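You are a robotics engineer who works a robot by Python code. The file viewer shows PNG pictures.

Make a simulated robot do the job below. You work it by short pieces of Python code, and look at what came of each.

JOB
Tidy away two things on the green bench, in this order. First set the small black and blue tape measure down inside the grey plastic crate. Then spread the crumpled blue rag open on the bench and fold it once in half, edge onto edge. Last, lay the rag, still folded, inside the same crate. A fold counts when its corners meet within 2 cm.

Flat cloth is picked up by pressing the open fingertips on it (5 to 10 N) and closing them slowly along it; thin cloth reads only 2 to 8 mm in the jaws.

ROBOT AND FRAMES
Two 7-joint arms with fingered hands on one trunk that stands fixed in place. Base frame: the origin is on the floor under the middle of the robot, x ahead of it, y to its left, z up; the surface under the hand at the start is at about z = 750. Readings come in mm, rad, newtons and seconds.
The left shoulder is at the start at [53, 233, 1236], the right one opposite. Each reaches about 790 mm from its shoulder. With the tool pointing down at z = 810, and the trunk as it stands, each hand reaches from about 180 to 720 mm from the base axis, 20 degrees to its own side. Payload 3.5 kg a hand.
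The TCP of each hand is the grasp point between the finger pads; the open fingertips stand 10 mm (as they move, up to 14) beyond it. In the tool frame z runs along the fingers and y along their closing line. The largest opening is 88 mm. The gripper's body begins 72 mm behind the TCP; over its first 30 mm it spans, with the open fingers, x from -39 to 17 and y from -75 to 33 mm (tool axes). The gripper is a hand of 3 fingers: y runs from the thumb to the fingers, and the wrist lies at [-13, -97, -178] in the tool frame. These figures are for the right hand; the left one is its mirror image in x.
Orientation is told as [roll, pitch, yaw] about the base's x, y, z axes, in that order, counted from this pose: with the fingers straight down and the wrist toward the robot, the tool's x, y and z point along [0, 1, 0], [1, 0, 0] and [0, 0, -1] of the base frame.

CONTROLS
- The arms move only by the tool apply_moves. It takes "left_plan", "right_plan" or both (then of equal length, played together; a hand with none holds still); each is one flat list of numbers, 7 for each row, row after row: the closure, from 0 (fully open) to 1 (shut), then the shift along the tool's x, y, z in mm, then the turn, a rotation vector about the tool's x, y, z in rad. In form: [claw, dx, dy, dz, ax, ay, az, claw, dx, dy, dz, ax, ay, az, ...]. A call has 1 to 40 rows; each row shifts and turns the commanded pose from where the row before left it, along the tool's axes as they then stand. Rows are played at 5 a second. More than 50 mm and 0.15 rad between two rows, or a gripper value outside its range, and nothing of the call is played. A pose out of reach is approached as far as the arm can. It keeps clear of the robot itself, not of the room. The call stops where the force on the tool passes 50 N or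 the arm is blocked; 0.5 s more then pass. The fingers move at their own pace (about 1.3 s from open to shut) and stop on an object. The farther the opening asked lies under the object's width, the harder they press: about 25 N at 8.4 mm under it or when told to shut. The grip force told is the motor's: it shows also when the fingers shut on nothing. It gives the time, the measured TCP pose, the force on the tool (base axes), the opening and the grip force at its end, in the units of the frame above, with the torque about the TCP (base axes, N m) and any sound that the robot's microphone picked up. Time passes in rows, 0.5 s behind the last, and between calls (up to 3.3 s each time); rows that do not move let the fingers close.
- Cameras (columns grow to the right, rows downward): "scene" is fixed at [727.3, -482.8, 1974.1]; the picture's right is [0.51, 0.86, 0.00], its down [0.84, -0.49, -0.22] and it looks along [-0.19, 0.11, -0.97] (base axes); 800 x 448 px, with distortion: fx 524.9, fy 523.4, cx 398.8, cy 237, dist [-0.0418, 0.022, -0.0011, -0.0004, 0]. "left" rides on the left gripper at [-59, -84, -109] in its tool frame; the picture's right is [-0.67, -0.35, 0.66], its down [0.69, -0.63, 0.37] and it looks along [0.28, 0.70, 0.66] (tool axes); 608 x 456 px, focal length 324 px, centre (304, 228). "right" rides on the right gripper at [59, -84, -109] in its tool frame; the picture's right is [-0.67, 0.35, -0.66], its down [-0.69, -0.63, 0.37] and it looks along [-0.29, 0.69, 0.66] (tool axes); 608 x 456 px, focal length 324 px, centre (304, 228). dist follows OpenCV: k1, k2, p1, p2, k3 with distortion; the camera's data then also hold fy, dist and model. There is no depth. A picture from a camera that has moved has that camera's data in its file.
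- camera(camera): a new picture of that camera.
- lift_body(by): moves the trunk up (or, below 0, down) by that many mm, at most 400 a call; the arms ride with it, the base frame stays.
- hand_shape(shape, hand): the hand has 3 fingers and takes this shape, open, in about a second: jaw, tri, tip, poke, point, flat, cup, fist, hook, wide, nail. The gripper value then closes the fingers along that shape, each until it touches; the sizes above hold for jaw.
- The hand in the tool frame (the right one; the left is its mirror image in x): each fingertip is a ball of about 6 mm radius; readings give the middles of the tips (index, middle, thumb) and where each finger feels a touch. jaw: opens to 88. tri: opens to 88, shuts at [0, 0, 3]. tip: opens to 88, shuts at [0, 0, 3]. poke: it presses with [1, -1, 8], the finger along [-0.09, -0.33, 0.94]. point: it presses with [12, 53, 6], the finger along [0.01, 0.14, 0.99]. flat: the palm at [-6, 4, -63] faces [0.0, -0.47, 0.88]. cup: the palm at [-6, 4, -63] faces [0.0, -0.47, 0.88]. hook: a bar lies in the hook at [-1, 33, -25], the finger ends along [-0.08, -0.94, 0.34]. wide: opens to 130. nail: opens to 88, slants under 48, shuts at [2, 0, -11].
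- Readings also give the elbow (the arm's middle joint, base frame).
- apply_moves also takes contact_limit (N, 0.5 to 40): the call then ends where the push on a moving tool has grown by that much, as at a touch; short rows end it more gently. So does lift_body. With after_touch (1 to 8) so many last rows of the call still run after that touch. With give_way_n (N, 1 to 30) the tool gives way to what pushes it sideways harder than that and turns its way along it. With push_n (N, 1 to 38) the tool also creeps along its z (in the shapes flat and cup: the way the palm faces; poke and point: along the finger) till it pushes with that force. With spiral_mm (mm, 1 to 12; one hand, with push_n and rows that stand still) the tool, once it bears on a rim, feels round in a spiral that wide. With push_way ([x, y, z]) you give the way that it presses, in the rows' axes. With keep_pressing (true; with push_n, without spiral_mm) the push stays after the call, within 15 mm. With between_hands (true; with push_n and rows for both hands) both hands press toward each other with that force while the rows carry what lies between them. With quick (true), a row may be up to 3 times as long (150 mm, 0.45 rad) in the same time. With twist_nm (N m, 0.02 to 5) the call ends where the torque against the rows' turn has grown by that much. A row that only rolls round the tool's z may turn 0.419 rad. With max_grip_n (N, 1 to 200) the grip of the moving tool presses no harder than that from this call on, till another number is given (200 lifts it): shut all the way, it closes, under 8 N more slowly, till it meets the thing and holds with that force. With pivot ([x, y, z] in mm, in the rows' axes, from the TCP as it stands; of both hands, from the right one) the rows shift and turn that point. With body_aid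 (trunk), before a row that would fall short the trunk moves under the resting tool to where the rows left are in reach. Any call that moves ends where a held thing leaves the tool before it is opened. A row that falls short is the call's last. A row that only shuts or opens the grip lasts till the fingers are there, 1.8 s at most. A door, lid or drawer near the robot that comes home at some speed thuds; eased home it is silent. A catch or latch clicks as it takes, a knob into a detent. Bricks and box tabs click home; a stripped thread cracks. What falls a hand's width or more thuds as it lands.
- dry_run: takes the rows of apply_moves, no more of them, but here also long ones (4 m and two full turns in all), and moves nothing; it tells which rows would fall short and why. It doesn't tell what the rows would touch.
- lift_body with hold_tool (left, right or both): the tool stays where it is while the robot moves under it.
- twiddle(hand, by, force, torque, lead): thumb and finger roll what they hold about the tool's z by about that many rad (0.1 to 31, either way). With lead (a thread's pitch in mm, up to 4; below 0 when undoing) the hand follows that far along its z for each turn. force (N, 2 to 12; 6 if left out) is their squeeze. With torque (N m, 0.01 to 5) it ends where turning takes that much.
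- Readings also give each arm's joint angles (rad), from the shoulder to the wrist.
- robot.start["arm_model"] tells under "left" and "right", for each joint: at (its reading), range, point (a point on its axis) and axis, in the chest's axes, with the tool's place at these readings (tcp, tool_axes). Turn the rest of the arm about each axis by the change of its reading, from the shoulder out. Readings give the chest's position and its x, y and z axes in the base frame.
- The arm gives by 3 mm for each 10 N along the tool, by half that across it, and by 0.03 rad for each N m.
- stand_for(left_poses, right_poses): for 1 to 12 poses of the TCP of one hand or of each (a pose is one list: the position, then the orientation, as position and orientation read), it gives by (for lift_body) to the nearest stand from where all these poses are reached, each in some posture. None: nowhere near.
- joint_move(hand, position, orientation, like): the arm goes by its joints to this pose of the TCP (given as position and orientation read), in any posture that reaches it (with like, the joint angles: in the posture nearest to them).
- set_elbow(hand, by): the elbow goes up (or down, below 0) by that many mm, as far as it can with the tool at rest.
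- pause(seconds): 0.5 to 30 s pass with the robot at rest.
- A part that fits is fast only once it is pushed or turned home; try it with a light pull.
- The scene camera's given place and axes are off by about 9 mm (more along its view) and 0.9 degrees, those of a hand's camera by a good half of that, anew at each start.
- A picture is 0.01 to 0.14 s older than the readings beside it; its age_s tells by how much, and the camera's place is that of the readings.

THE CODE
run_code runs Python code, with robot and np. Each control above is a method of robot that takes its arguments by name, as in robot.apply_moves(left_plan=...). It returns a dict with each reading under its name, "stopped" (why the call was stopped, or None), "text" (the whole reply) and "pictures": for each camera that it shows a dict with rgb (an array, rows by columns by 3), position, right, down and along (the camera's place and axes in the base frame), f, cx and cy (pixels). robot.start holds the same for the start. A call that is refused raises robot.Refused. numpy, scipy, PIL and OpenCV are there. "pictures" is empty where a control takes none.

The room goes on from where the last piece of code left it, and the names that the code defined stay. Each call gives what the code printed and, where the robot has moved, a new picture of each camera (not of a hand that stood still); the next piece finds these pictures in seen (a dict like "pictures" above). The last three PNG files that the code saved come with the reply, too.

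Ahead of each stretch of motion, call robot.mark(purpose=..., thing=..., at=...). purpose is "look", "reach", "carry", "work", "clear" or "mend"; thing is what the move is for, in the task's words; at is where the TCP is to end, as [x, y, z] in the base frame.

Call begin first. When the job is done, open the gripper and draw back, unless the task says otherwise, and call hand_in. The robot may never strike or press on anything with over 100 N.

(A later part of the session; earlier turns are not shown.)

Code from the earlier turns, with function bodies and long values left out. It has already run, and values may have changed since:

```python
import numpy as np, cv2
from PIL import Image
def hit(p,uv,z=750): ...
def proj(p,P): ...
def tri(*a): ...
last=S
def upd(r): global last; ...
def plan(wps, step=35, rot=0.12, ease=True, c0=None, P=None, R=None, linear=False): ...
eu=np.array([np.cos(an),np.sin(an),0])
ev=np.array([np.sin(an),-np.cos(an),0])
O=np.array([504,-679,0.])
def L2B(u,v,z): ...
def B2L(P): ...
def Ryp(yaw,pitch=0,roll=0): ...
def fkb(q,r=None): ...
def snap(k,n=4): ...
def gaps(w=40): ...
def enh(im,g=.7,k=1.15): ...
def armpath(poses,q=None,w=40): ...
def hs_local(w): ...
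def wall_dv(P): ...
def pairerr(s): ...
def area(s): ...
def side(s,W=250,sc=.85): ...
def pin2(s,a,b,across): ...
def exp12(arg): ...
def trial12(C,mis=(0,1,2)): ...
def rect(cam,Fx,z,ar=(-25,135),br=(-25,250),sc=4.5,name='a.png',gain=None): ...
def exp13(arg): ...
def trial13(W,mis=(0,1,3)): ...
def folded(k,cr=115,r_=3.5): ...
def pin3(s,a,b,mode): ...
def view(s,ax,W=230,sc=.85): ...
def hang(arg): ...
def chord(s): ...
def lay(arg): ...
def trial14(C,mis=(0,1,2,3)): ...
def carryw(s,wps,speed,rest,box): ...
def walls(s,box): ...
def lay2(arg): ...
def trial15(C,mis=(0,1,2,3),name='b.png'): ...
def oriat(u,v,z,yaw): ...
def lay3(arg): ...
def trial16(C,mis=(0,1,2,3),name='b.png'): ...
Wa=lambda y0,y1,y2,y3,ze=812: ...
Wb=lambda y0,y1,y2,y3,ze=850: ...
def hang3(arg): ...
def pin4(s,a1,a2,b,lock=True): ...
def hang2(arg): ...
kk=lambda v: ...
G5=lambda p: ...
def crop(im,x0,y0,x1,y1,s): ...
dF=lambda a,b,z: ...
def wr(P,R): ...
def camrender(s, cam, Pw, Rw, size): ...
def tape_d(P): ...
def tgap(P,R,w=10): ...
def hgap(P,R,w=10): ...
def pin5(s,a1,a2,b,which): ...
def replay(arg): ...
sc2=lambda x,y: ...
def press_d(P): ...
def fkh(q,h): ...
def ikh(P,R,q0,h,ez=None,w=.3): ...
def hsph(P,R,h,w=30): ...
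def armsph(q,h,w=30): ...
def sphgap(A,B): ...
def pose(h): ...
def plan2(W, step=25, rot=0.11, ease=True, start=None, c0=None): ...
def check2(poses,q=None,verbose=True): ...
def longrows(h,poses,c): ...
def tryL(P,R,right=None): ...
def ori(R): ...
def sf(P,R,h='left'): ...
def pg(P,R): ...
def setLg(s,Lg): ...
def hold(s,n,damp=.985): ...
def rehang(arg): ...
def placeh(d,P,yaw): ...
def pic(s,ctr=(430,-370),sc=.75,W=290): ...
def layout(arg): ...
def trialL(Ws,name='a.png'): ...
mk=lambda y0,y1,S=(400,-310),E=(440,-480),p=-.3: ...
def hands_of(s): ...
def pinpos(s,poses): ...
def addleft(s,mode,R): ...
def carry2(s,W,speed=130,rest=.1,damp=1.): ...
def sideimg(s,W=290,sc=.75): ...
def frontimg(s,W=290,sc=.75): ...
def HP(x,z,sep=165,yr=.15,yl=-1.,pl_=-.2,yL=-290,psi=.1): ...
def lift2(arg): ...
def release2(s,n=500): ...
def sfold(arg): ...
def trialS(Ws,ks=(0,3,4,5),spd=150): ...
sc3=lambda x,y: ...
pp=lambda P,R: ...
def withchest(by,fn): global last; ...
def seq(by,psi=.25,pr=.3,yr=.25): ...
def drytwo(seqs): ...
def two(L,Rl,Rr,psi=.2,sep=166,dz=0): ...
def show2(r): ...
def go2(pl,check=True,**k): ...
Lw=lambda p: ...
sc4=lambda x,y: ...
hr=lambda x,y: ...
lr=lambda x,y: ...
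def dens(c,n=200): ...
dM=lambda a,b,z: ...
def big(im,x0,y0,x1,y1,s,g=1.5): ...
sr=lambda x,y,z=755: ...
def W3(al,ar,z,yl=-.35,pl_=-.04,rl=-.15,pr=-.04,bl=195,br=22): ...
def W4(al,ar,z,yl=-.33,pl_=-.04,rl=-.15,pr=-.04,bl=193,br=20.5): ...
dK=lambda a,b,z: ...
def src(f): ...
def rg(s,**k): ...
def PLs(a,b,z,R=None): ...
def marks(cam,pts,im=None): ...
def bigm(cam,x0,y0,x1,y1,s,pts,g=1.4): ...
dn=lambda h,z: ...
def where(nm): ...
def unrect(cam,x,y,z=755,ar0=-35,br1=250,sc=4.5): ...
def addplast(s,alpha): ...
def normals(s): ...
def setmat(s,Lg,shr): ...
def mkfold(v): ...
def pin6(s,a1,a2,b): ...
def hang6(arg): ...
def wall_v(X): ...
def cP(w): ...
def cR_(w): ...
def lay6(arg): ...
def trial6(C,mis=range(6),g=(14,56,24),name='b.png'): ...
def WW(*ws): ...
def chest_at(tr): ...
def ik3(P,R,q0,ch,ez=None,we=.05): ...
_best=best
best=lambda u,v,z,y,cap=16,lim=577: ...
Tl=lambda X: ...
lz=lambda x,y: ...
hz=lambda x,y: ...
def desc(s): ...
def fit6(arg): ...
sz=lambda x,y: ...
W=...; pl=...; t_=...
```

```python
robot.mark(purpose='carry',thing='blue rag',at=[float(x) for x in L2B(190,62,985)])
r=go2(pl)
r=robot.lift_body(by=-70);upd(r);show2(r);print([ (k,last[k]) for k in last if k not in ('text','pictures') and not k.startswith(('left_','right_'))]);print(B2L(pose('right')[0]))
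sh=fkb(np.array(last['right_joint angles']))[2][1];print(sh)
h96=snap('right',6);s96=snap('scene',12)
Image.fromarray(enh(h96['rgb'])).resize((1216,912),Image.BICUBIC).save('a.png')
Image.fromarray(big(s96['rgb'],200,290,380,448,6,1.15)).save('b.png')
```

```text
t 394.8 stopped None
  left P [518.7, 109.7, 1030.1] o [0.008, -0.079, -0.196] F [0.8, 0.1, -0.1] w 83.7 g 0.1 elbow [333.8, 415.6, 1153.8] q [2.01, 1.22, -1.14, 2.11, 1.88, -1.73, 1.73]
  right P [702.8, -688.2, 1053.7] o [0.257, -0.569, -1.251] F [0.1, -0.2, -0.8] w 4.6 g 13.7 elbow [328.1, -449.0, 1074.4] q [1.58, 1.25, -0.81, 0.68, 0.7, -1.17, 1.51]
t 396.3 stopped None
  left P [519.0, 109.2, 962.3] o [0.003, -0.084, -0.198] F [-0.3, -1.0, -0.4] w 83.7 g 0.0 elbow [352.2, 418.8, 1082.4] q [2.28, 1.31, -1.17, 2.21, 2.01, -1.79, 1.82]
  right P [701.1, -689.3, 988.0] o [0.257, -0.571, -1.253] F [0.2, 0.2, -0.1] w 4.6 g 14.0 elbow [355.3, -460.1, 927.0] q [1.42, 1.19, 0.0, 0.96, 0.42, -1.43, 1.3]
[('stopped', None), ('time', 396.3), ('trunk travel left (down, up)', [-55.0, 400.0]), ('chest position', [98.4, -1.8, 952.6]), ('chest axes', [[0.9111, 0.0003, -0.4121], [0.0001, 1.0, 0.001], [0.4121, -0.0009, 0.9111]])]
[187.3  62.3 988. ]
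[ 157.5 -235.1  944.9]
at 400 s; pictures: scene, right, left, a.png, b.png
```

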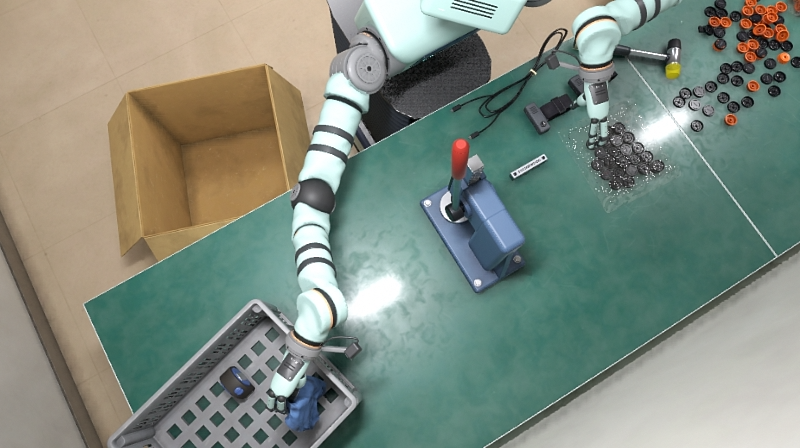

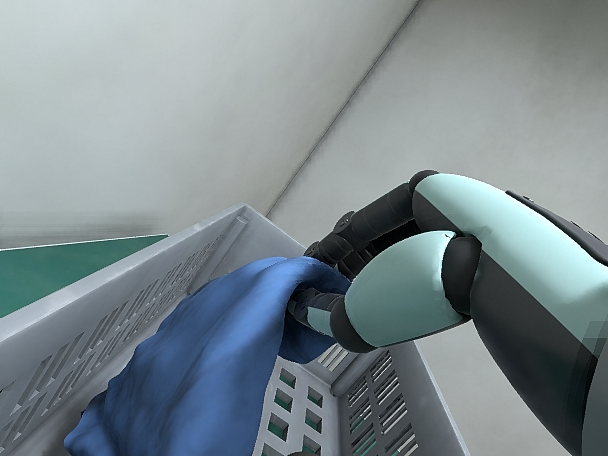

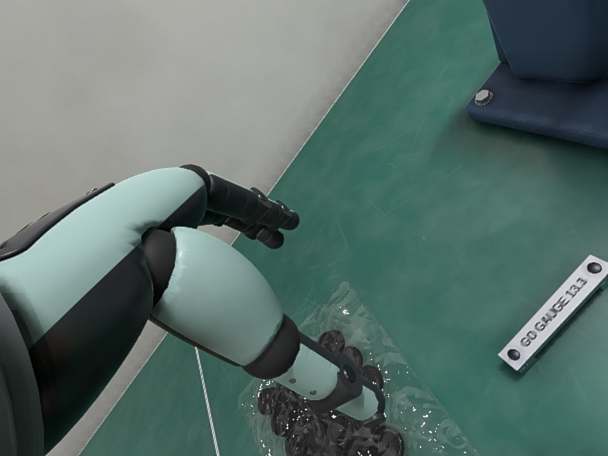

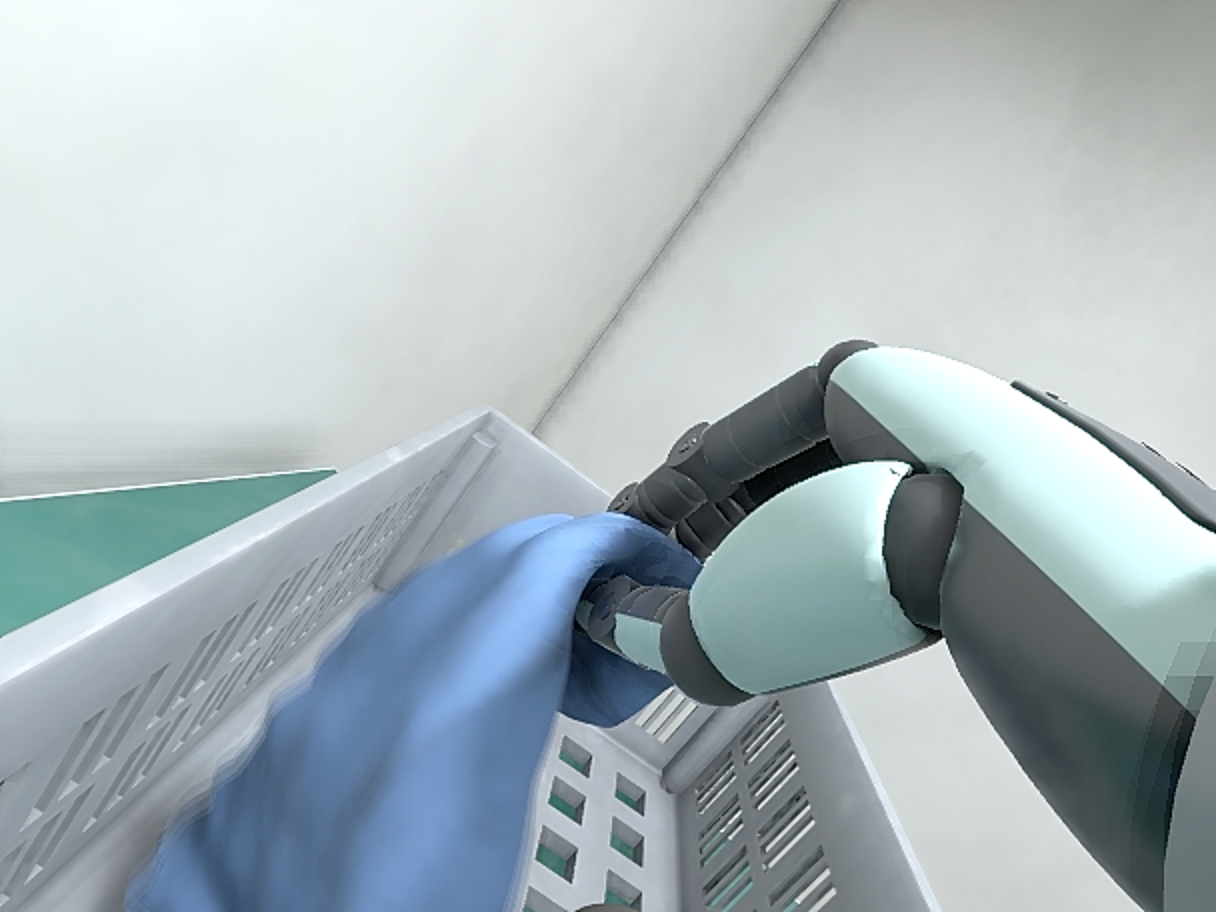

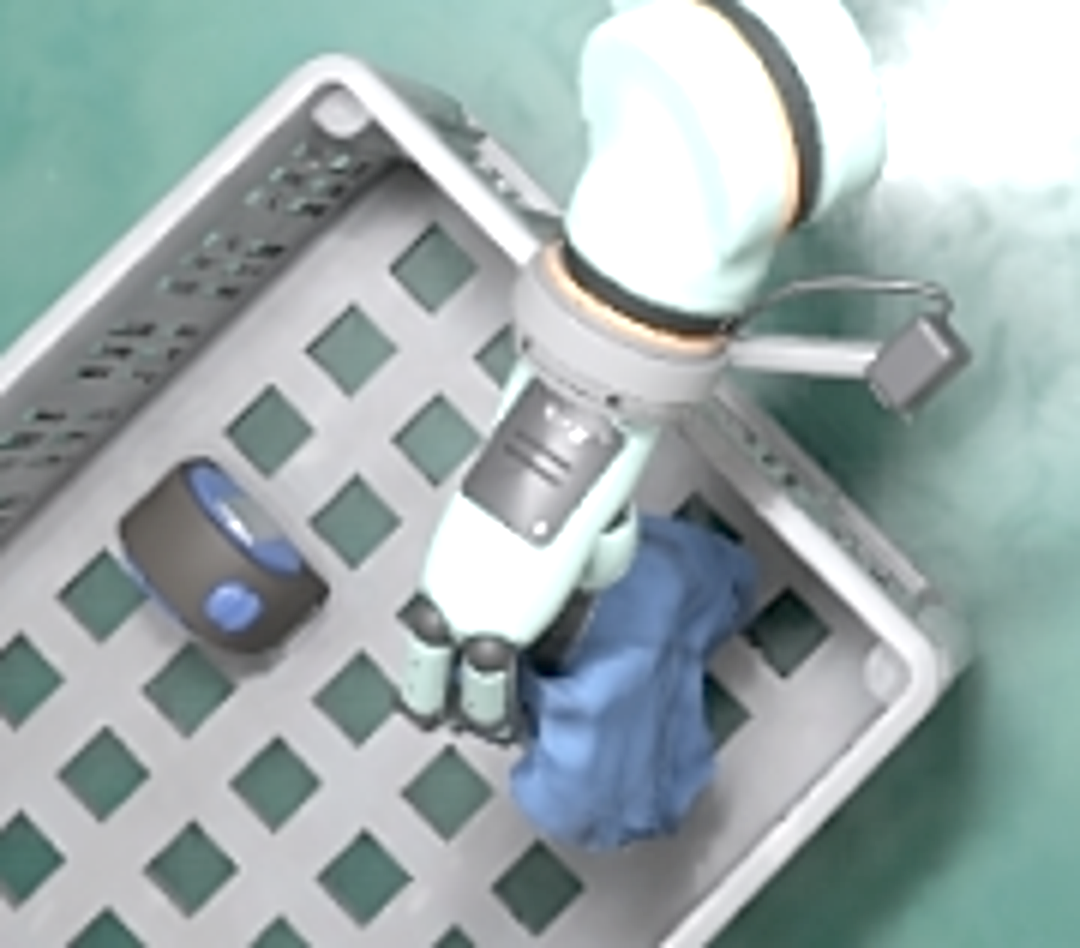

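```python
h96=snap('right',6);s96=snap('scene',14)
Image.fromarray(big(s96['rgb'],260,360,340,440,13,1.3)).save('b.png')
Image.fromarray(big(h96['rgb'],40,300,200,456,6,1.8)).save('a.png')
for nm,p in (('crease end',(752,560)),('cr2',(748,610)),('mid',(703,665)),('ridge',(713,765)),('D',(676,828))):
    print(nm,[B2L(hit(s96,sz(*p),z)).round().tolist() for z in (800,820)])
Wl=WW((200,62,965,-1.3),(168,64,938,-1.3),(118,68,884,-1.3),(72,74,842,-1.3));print(np.round(Wl,2).tolist())
pl=plan([(L2B(*w[:3]),Ryp(*w[3:]),1.) for w in Wl],step=20,rot=.07);print(gaps(10));ap,q_=armpath(plan.poses);print([(x[2],x[3][2]) for x in ap],q_)
print(robot.dry_run(right_plan=pl)['text'][:300])
```

```text
crease end [[198.0, 9.0, 800.0], [200.0, 7.0, 820.0]]
cr2 [[210.0, 23.0, 800.0], [211.0, 20.0, 820.0]]
mid [[212.0, 47.0, 800.0], [213.0, 44.0, 820.0]]
ridge [[239.0, 69.0, 800.0], [240.0, 66.0, 820.0]]
D [[245.0, 93.0, 800.0], [246.0, 90.0, 820.0]]
[[200.0, 62.0, 965.0, -1.3, -0.4, 0.3], [168.0, 64.0, 938.0, -1.3, -0.2, 0.3], [118.0, 68.0, 884.0, -1.3, -0.1, 0.1], [72.0, 74.0, 842.0, -1.3, -0.0, -0.0]]
[71, 67, 62, 58, 54, 50, 43, 33, 24, 19, 17, 12, 11, 11]
[(120, 935), (121, 942), (120, 949), (118, 955), (115, 955), (109, 953), (103, 951), (96, 946), (86, 941), (77, 936), (68, 931), (58, 927), (48, 924), (44, 922)] [ 1.3  1.2  0.2  0.7  0.7 -1.8  1.2]
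every row is in reach
right fingertips at the last pose, as now bent (base frame): [[600.0, -737.0, 836.0], [587.0, -739.0, 836.0], [592.0, -726.0, 838.0]]
at 400 s; pictures: scene, b.png, a.png
```

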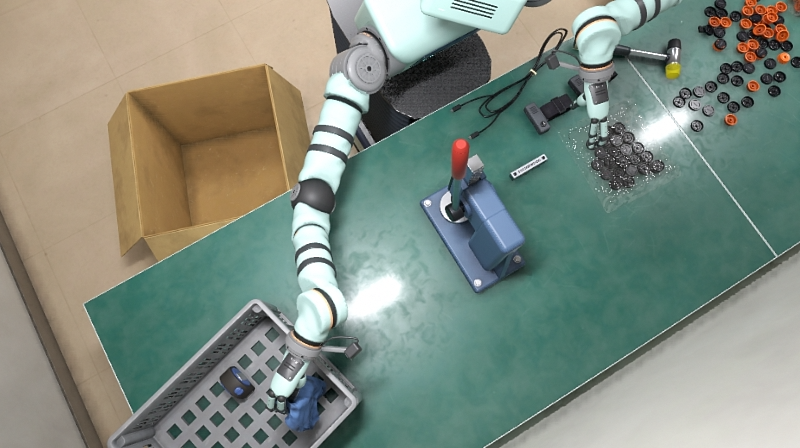

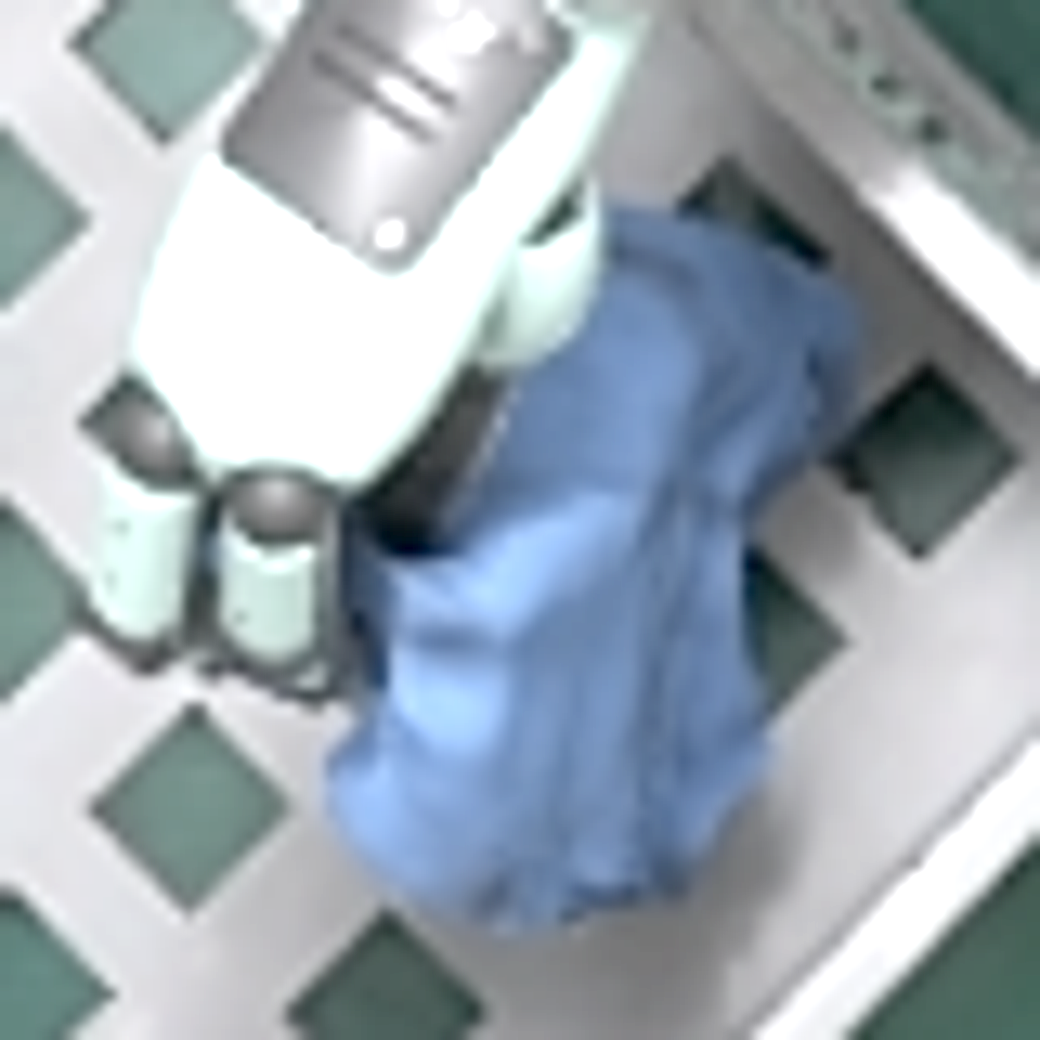

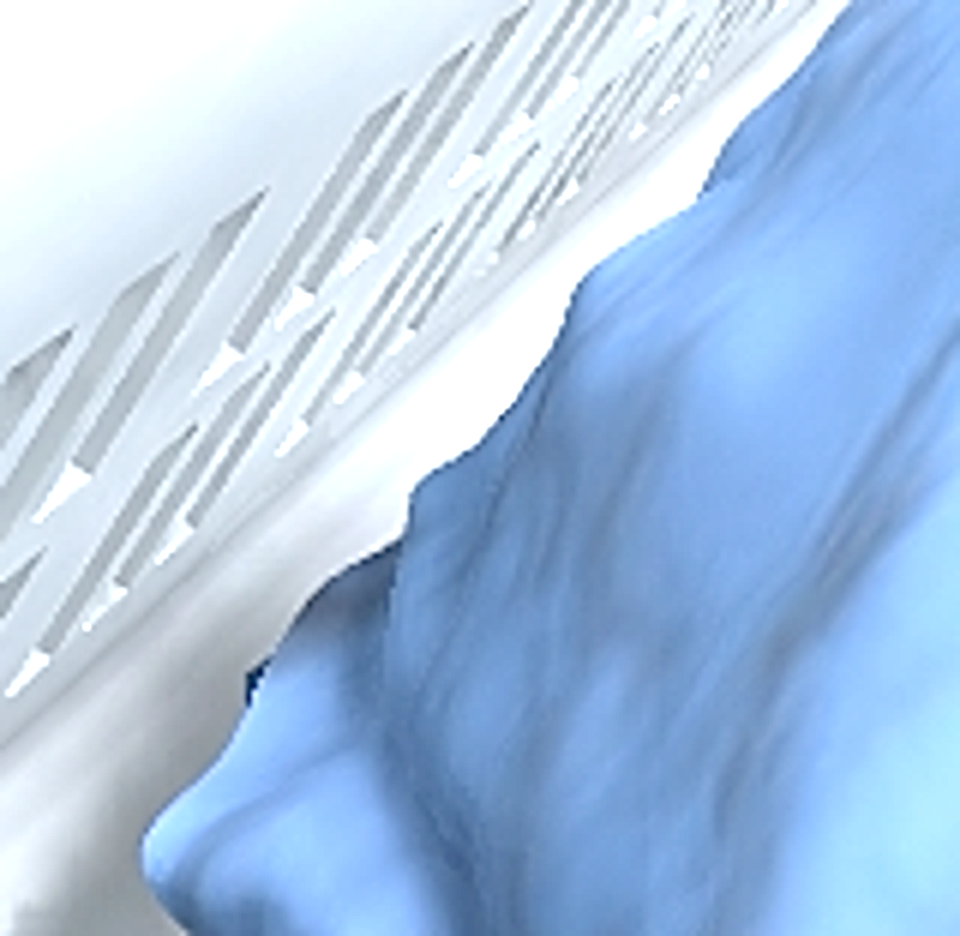

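```python
w0=(206,68,975,-1.33,-.40,.22);print(round(wr(L2B(*w0[:3]),Ryp(*w0[3:]))),hgap(L2B(*w0[:3]),Ryp(*w0[3:])))
for w in [(206,68,975,-1.33,-.45,.25),(206,68,975,-1.3,-.42,.28)]: print(round(wr(L2B(*w[:3]),Ryp(*w[3:]))))
pl=plan([(L2B(*w0[:3]),Ryp(*w0[3:]),1.)],step=6,rot=.035);print(len(pl)//7,robot.dry_run(right_plan=pl)['text'][:200])
```

```text
590 (71, 10)
581
580
7 every row is in reach
right fingertips at the last pose, as now bent (base frame): [[728.0, -696.0, 972.0], [716.0, -699.0, 969.0], [721.0, -686.0, 968.0]]
at 400 s; pictures: scene
```

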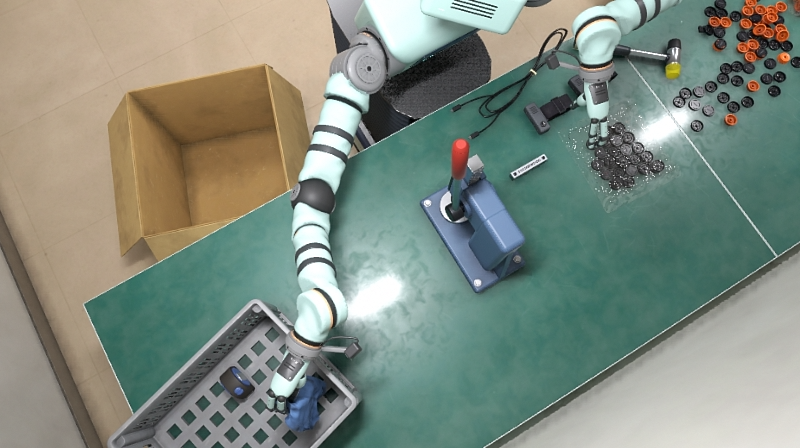

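```python
w0=(203,67,975,-1.35,-.44,.24);print(round(wr(L2B(*w0[:3]),Ryp(*w0[3:]))))
pl=plan([(L2B(*w0[:3]),Ryp(*w0[3:]),1.)],step=6,rot=.035)
robot.mark(purpose='carry',thing='blue rag',at=[float(x) for x in L2B(75,76,842)])
r=go2(dict(right_plan=pl));print(B2L(pose('right')[0]),last['trunk travel left (down, up)'])
h97=snap('right',3);h97=snap('right',6);s97=snap('scene',14)
Image.fromarray(big(s97['rgb'],270,365,350,445,13,1.3)).save('b.png')
Image.fromarray(big(h97['rgb'],0,236,330,456,4,1.7)).save('a.png')
```

```text
582
t 401.4 stopped None
  left P [518.9, 108.5, 959.4] o [0.004, -0.082, -0.197] F [0.1, -0.1, -1.1] w 83.7 g 0.1 elbow [355.3, 422.6, 1078.6] q [2.27, 1.3, -1.17, 2.21, 2.0, -1.78, 1.82]
  right P [718.9, -689.0, 972.4] o [0.238, -0.439, -1.354] F [0.1, -0.4, 0.4] w 4.3 g 14.1 elbow [390.5, -423.0, 975.6] q [1.71, 1.11, -0.11, 0.57, 0.29, -1.39, 1.32]
[204.5  66.7 972.4] [-55.0, 400.0]
at 402 s; pictures: scene, right, b.png, a.png
```

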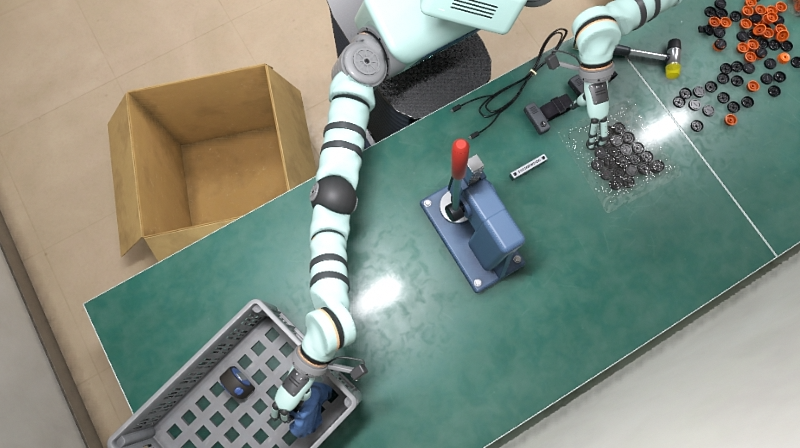

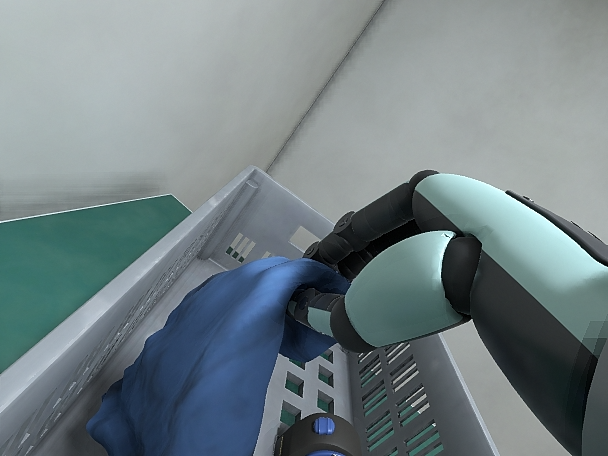

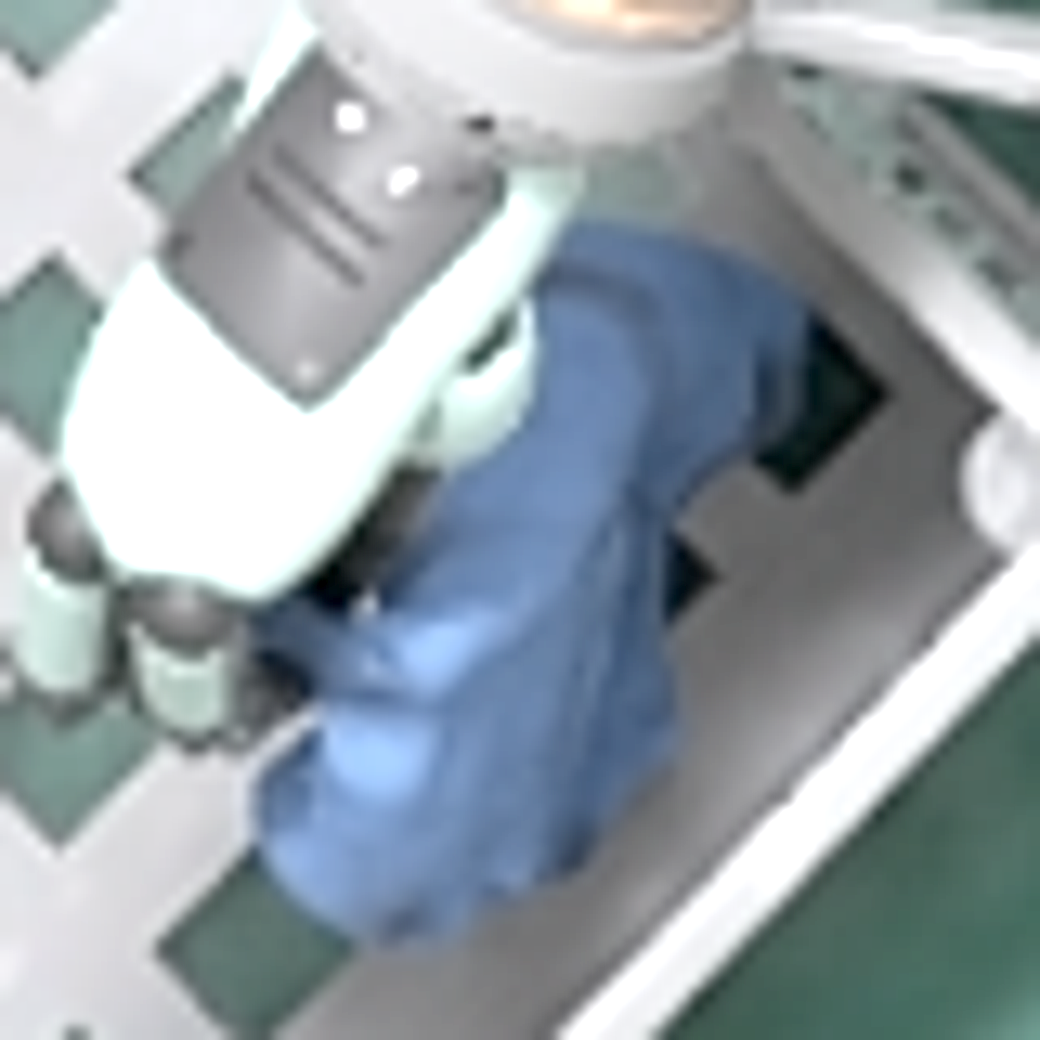

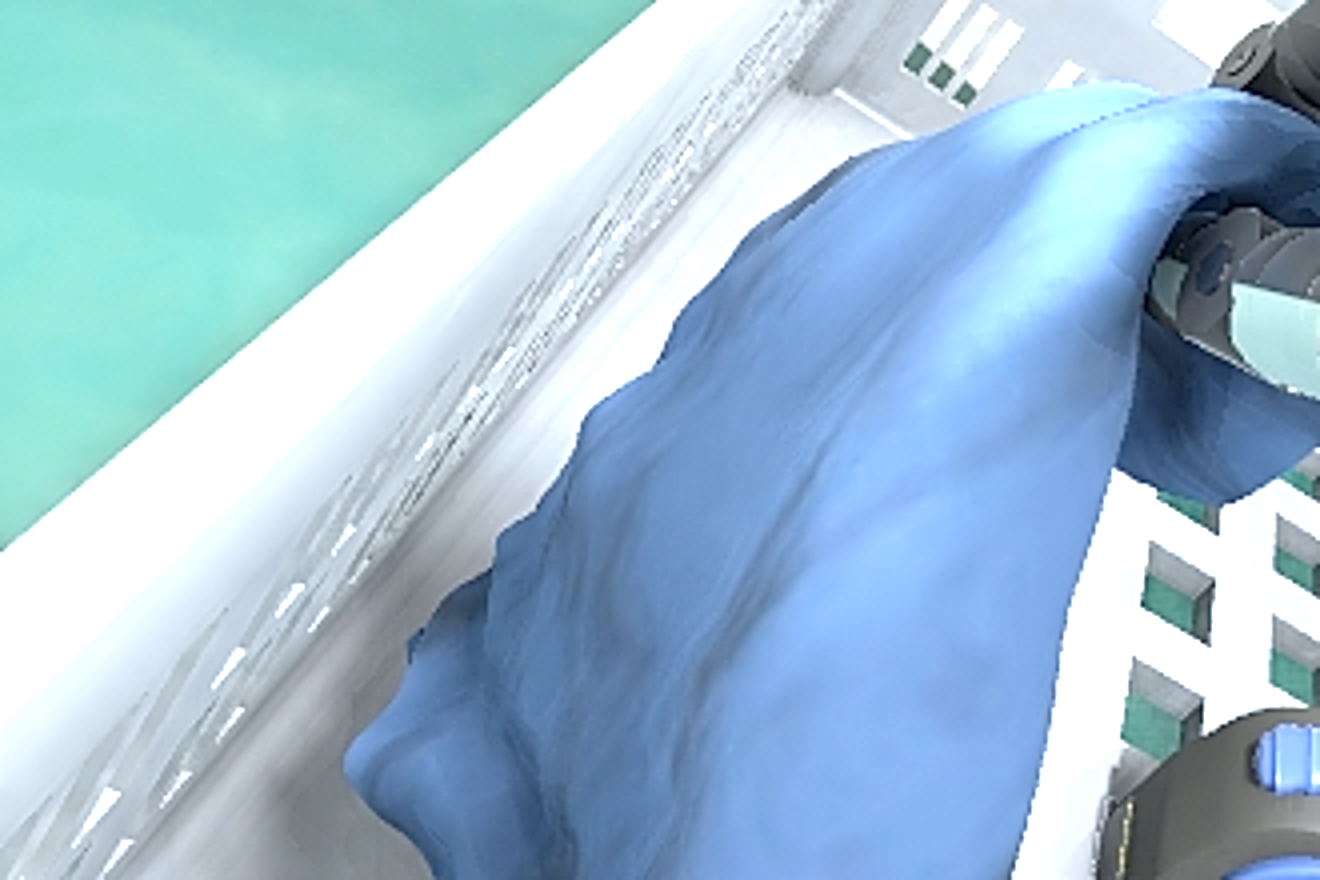

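```python
sz2=lambda x,y:(270+x/13-.5,365+y/13-.5)
for nm,p in (('crease end',(812,320)),('cr2',(795,420)),('mid',(672,530)),('ridge',(680,740)),('D',(585,860))):
    print(nm,[B2L(hit(s97,sz2(*p),z)).round().tolist() for z in (785,805)])
sh=fkb(np.array(last['right_joint angles']))[2][1]
PRs=np.array([(p,r_) for p in np.arange(-.6,.41,.04) for r_ in np.arange(-.3,.61,.04)]);_c={}
for w in [(175,68,935,-1.33),(145,69,908,-1.3),(120,71,884,-1.3),(95,73,862,-1.3),(75,75,846,-1.3),(72,75,840,-1.3),(68,75,840,-1.2),(68,70,840,-1.2),(68,65,835,-1.1),(60,72,850,-1.3),(65,80,845,-1.3)]:
    p,r_,g=_best(*w,20,579);print(w,round(p,2),round(r_,2),round(g),hgap(L2B(*w[:3]),Ryp(w[3],p,r_),14),tgap(L2B(*w[:3]),Ryp(w[3],p,r_),14))
```

```text
crease end [[218.0, 10.0, 785.0], [219.0, 7.0, 805.0]]
cr2 [[228.0, 23.0, 785.0], [229.0, 21.0, 805.0]]
mid [[226.0, 50.0, 785.0], [226.0, 47.0, 805.0]]
ridge [[251.0, 73.0, 785.0], [251.0, 69.0, 805.0]]
D [[253.0, 97.0, 785.0], [254.0, 93.0, 805.0]]
(175, 68, 935, -1.33) -0.32 0.14 41 (41, 8) 124
(145, 69, 908, -1.3) -0.16 0.14 29 (29, 8) 86
(120, 71, 884, -1.3) -0.08 0.1 22 (22, 8) 55
(95, 73, 862, -1.3) 0.04 0.18 22 (22, 3) 32
(75, 75, 846, -1.3) 0.08 0.14 20 (20, 3) 24
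(72, 75, 840, -1.3) 0.08 0.1 19 (19, 3) 23
(68, 75, 840, -1.2) 0.08 0.06 19 (19, 2) 23
(68, 70, 840, -1.2) 0.08 0.06 16 (16, 3) 28
(68, 65, 835, -1.1) 0.12 0.02 16 (16, 3) 27
(60, 72, 850, -1.3) 0.08 0.02 20 (20, 3) 28
(65, 80, 845, -1.3) 0.04 0.06 19 (21, 2) 19
at 402 s; pictures: none, as the robot has not moved
```

```python
Wl=[(194,69,958,-1.35,-.40,.2),(168,71,935,-1.33,-.30,.15),(120,73,887,-1.3,-.09,.13)]
pl=plan([(L2B(*w[:3]),Ryp(*w[3:]),1.) for w in Wl],step=25,rot=.09);print(len(pl)//7,gaps(10),[round(wr(*p)) for p in plan.poses],[x[2] for x in armpath(plan.poses)[0]])
r=go2(dict(right_plan=pl));print(B2L(pose('right')[0]))
h98=snap('right',3);h98=snap('right',6);s98=snap('scene',14)
Image.fromarray(big(s98['rgb'],250,345,350,445,10,1.3)).save('b.png')
Image.fromarray(big(h98['rgb'],0,150,400,456,3,1.7)).save('a.png')
```

```text
6 [60, 50, 41, 32, 26, 25] [581, 579, 577, 575, 575, 575] [125, 115, 106, 95, 83, 77]
t 403.4 stopped None
  left P [518.7, 108.1, 959.5] o [0.004, -0.082, -0.197] F [-0.5, -0.1, 0.6] w 83.7 g 0.1 elbow [354.0, 424.6, 1083.2] q [2.27, 1.3, -1.17, 2.21, 2.0, -1.78, 1.82]
  right P [639.4, -718.1, 885.3] o [0.136, -0.09, -1.296] F [-0.2, 0.1, -0.4] w 4.5 g 13.3 elbow [357.0, -460.4, 941.9] q [1.47, 1.19, 0.19, 0.66, 0.61, -1.68, 1.18]
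[120.2  73.7 885.3]
at 404 s; pictures: scene, right, b.png, a.png
```

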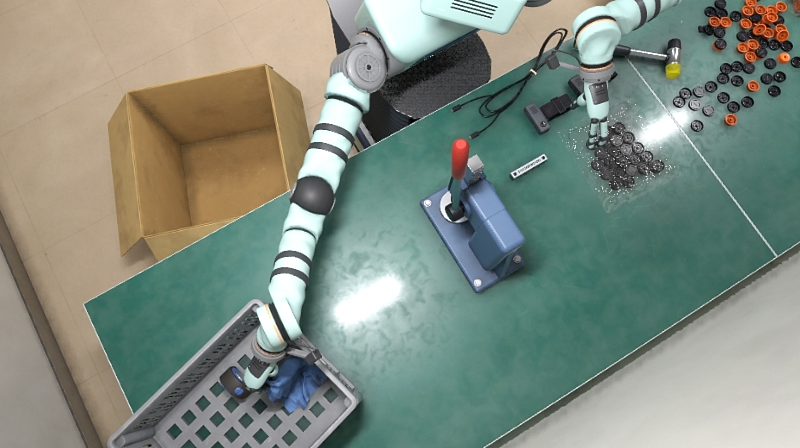

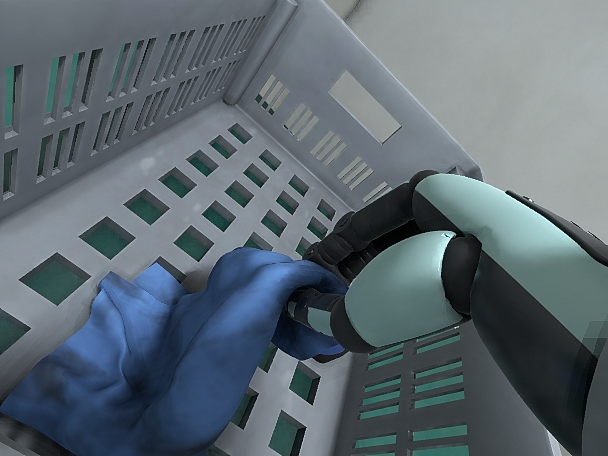

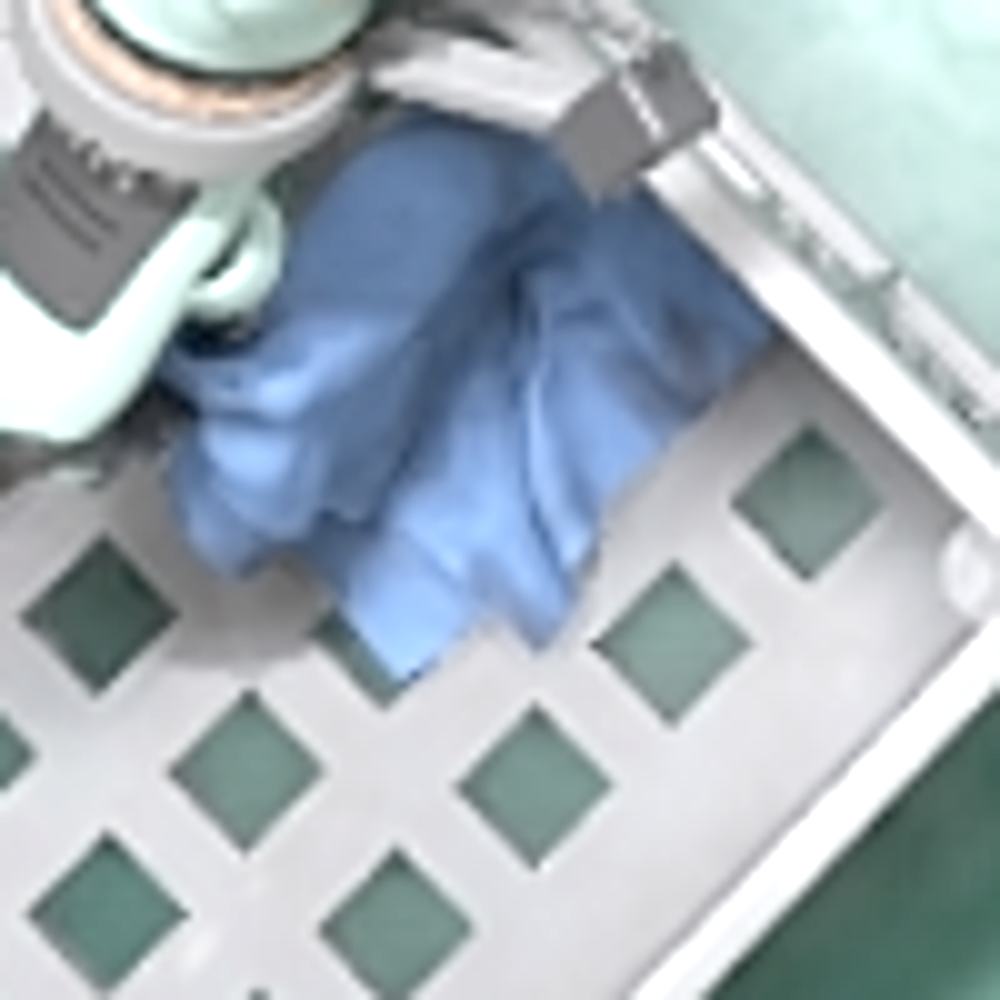

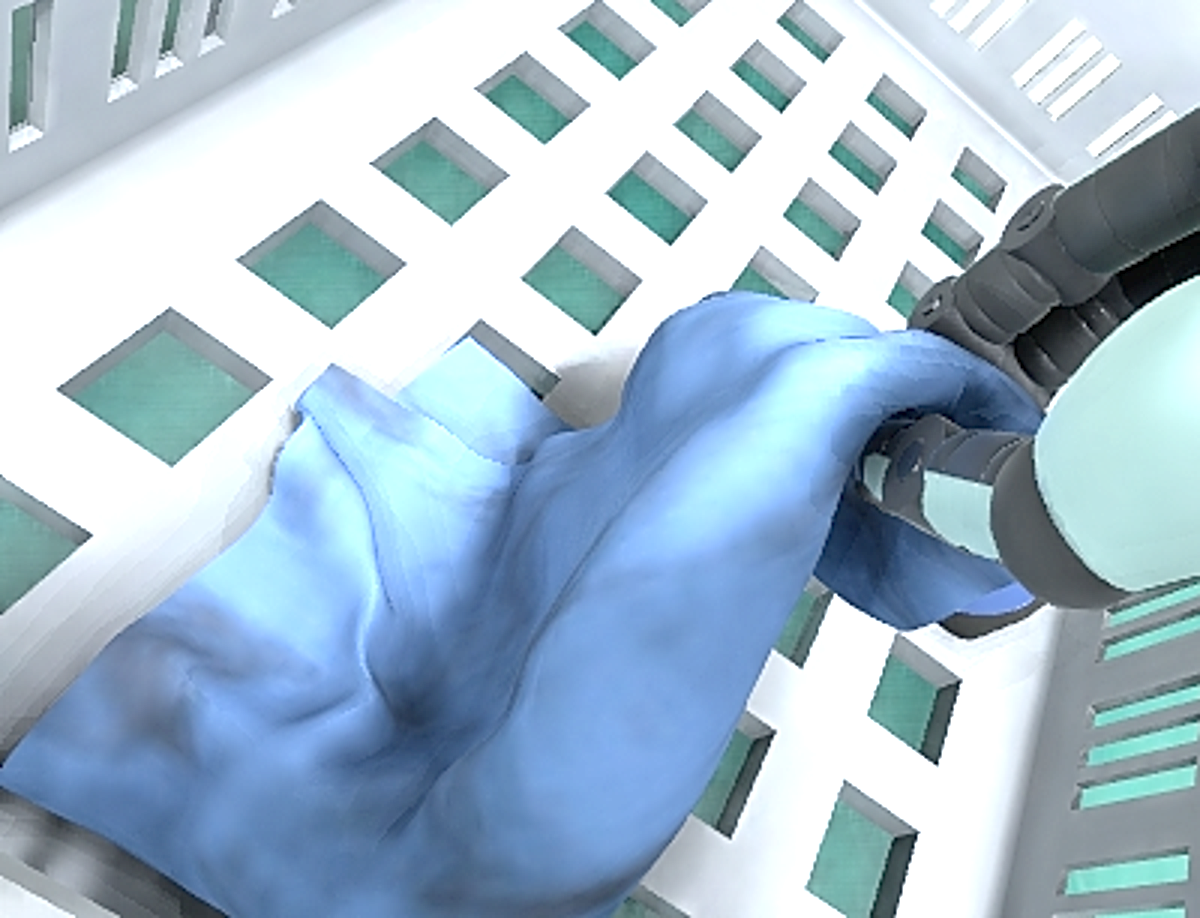

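```python
sz3=lambda x,y:(250+x/10-.5,345+y/10-.5);hz3=lambda x,y:(x/3-.5,150+y/3-.5)
for nm,ps,ph in (('C',(405,683),(470,337)),('D',(540,650),(333,365)),('crease',(790,320),(2,775)),('ridge',(580,570),(298,405))):
    X,e=tri((s98,sz3(*ps)),(h98,hz3(*ph)));print(nm,B2L(X).round(),e,B2L(hit(h98,hz3(*ph),767)).round(),B2L(hit(s98,sz3(*ps),767)).round())
def rectC(cam,z=767,ur=(-15,275),vr=(-20,170),sc=4.5,g=1.4):
    u=np.arange(ur[0],ur[1],1/sc);v=np.arange(vr[0],vr[1],1/sc);V,U=np.meshgrid(v,u,indexing='ij');X=O+U[...,None]*eu+V[...,None]*ev+[0,0,z]
    uv=np.array(proj(cam,X.reshape(-1,3))).reshape(X.shape[:2]+(2,)).astype('f4');bad=((X-cam['position'])@np.array(cam['along']))<5
    im=cv2.remap(np.array(cam['rgb']).astype('f4'),uv[...,0],uv[...,1],cv2.INTER_CUBIC);im[bad]=0;im=np.ascontiguousarray(np.clip((np.clip(im,0,255)/255)**.75*255*g,0,255).astype('u1'))
    for t in range(-20,300,10):
        x=int((t-ur[0])*sc);y=int((t-vr[0])*sc);L=16 if t%50==0 else 7;cv2.line(im,(x,0),(x,L),(255,255,0),1);cv2.line(im,(0,y),(L,y),(255,255,0),1)
    return im
Image.fromarray(np.vstack([rectC(s98,g=1.2,sc=4),rectC(h98,g=1.6,sc=4)])).save('a.png')
```

```text
C [186. 112. 770.] [1.2, 1.2] [185. 114. 767.] [187. 112. 767.]
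D [203.  87. 770.] [1.0, 1.0] [203.  88. 767.] [203.  86. 767.]
crease [191.   2. 751.] [2.2, 2.2] [190.   3. 767.] [192.  -2. 767.]
ridge [198.  65. 793.] [1.3, 1.3] [201.  77. 767.] [198.  68. 767.]
at 404 s; pictures: a.png
```

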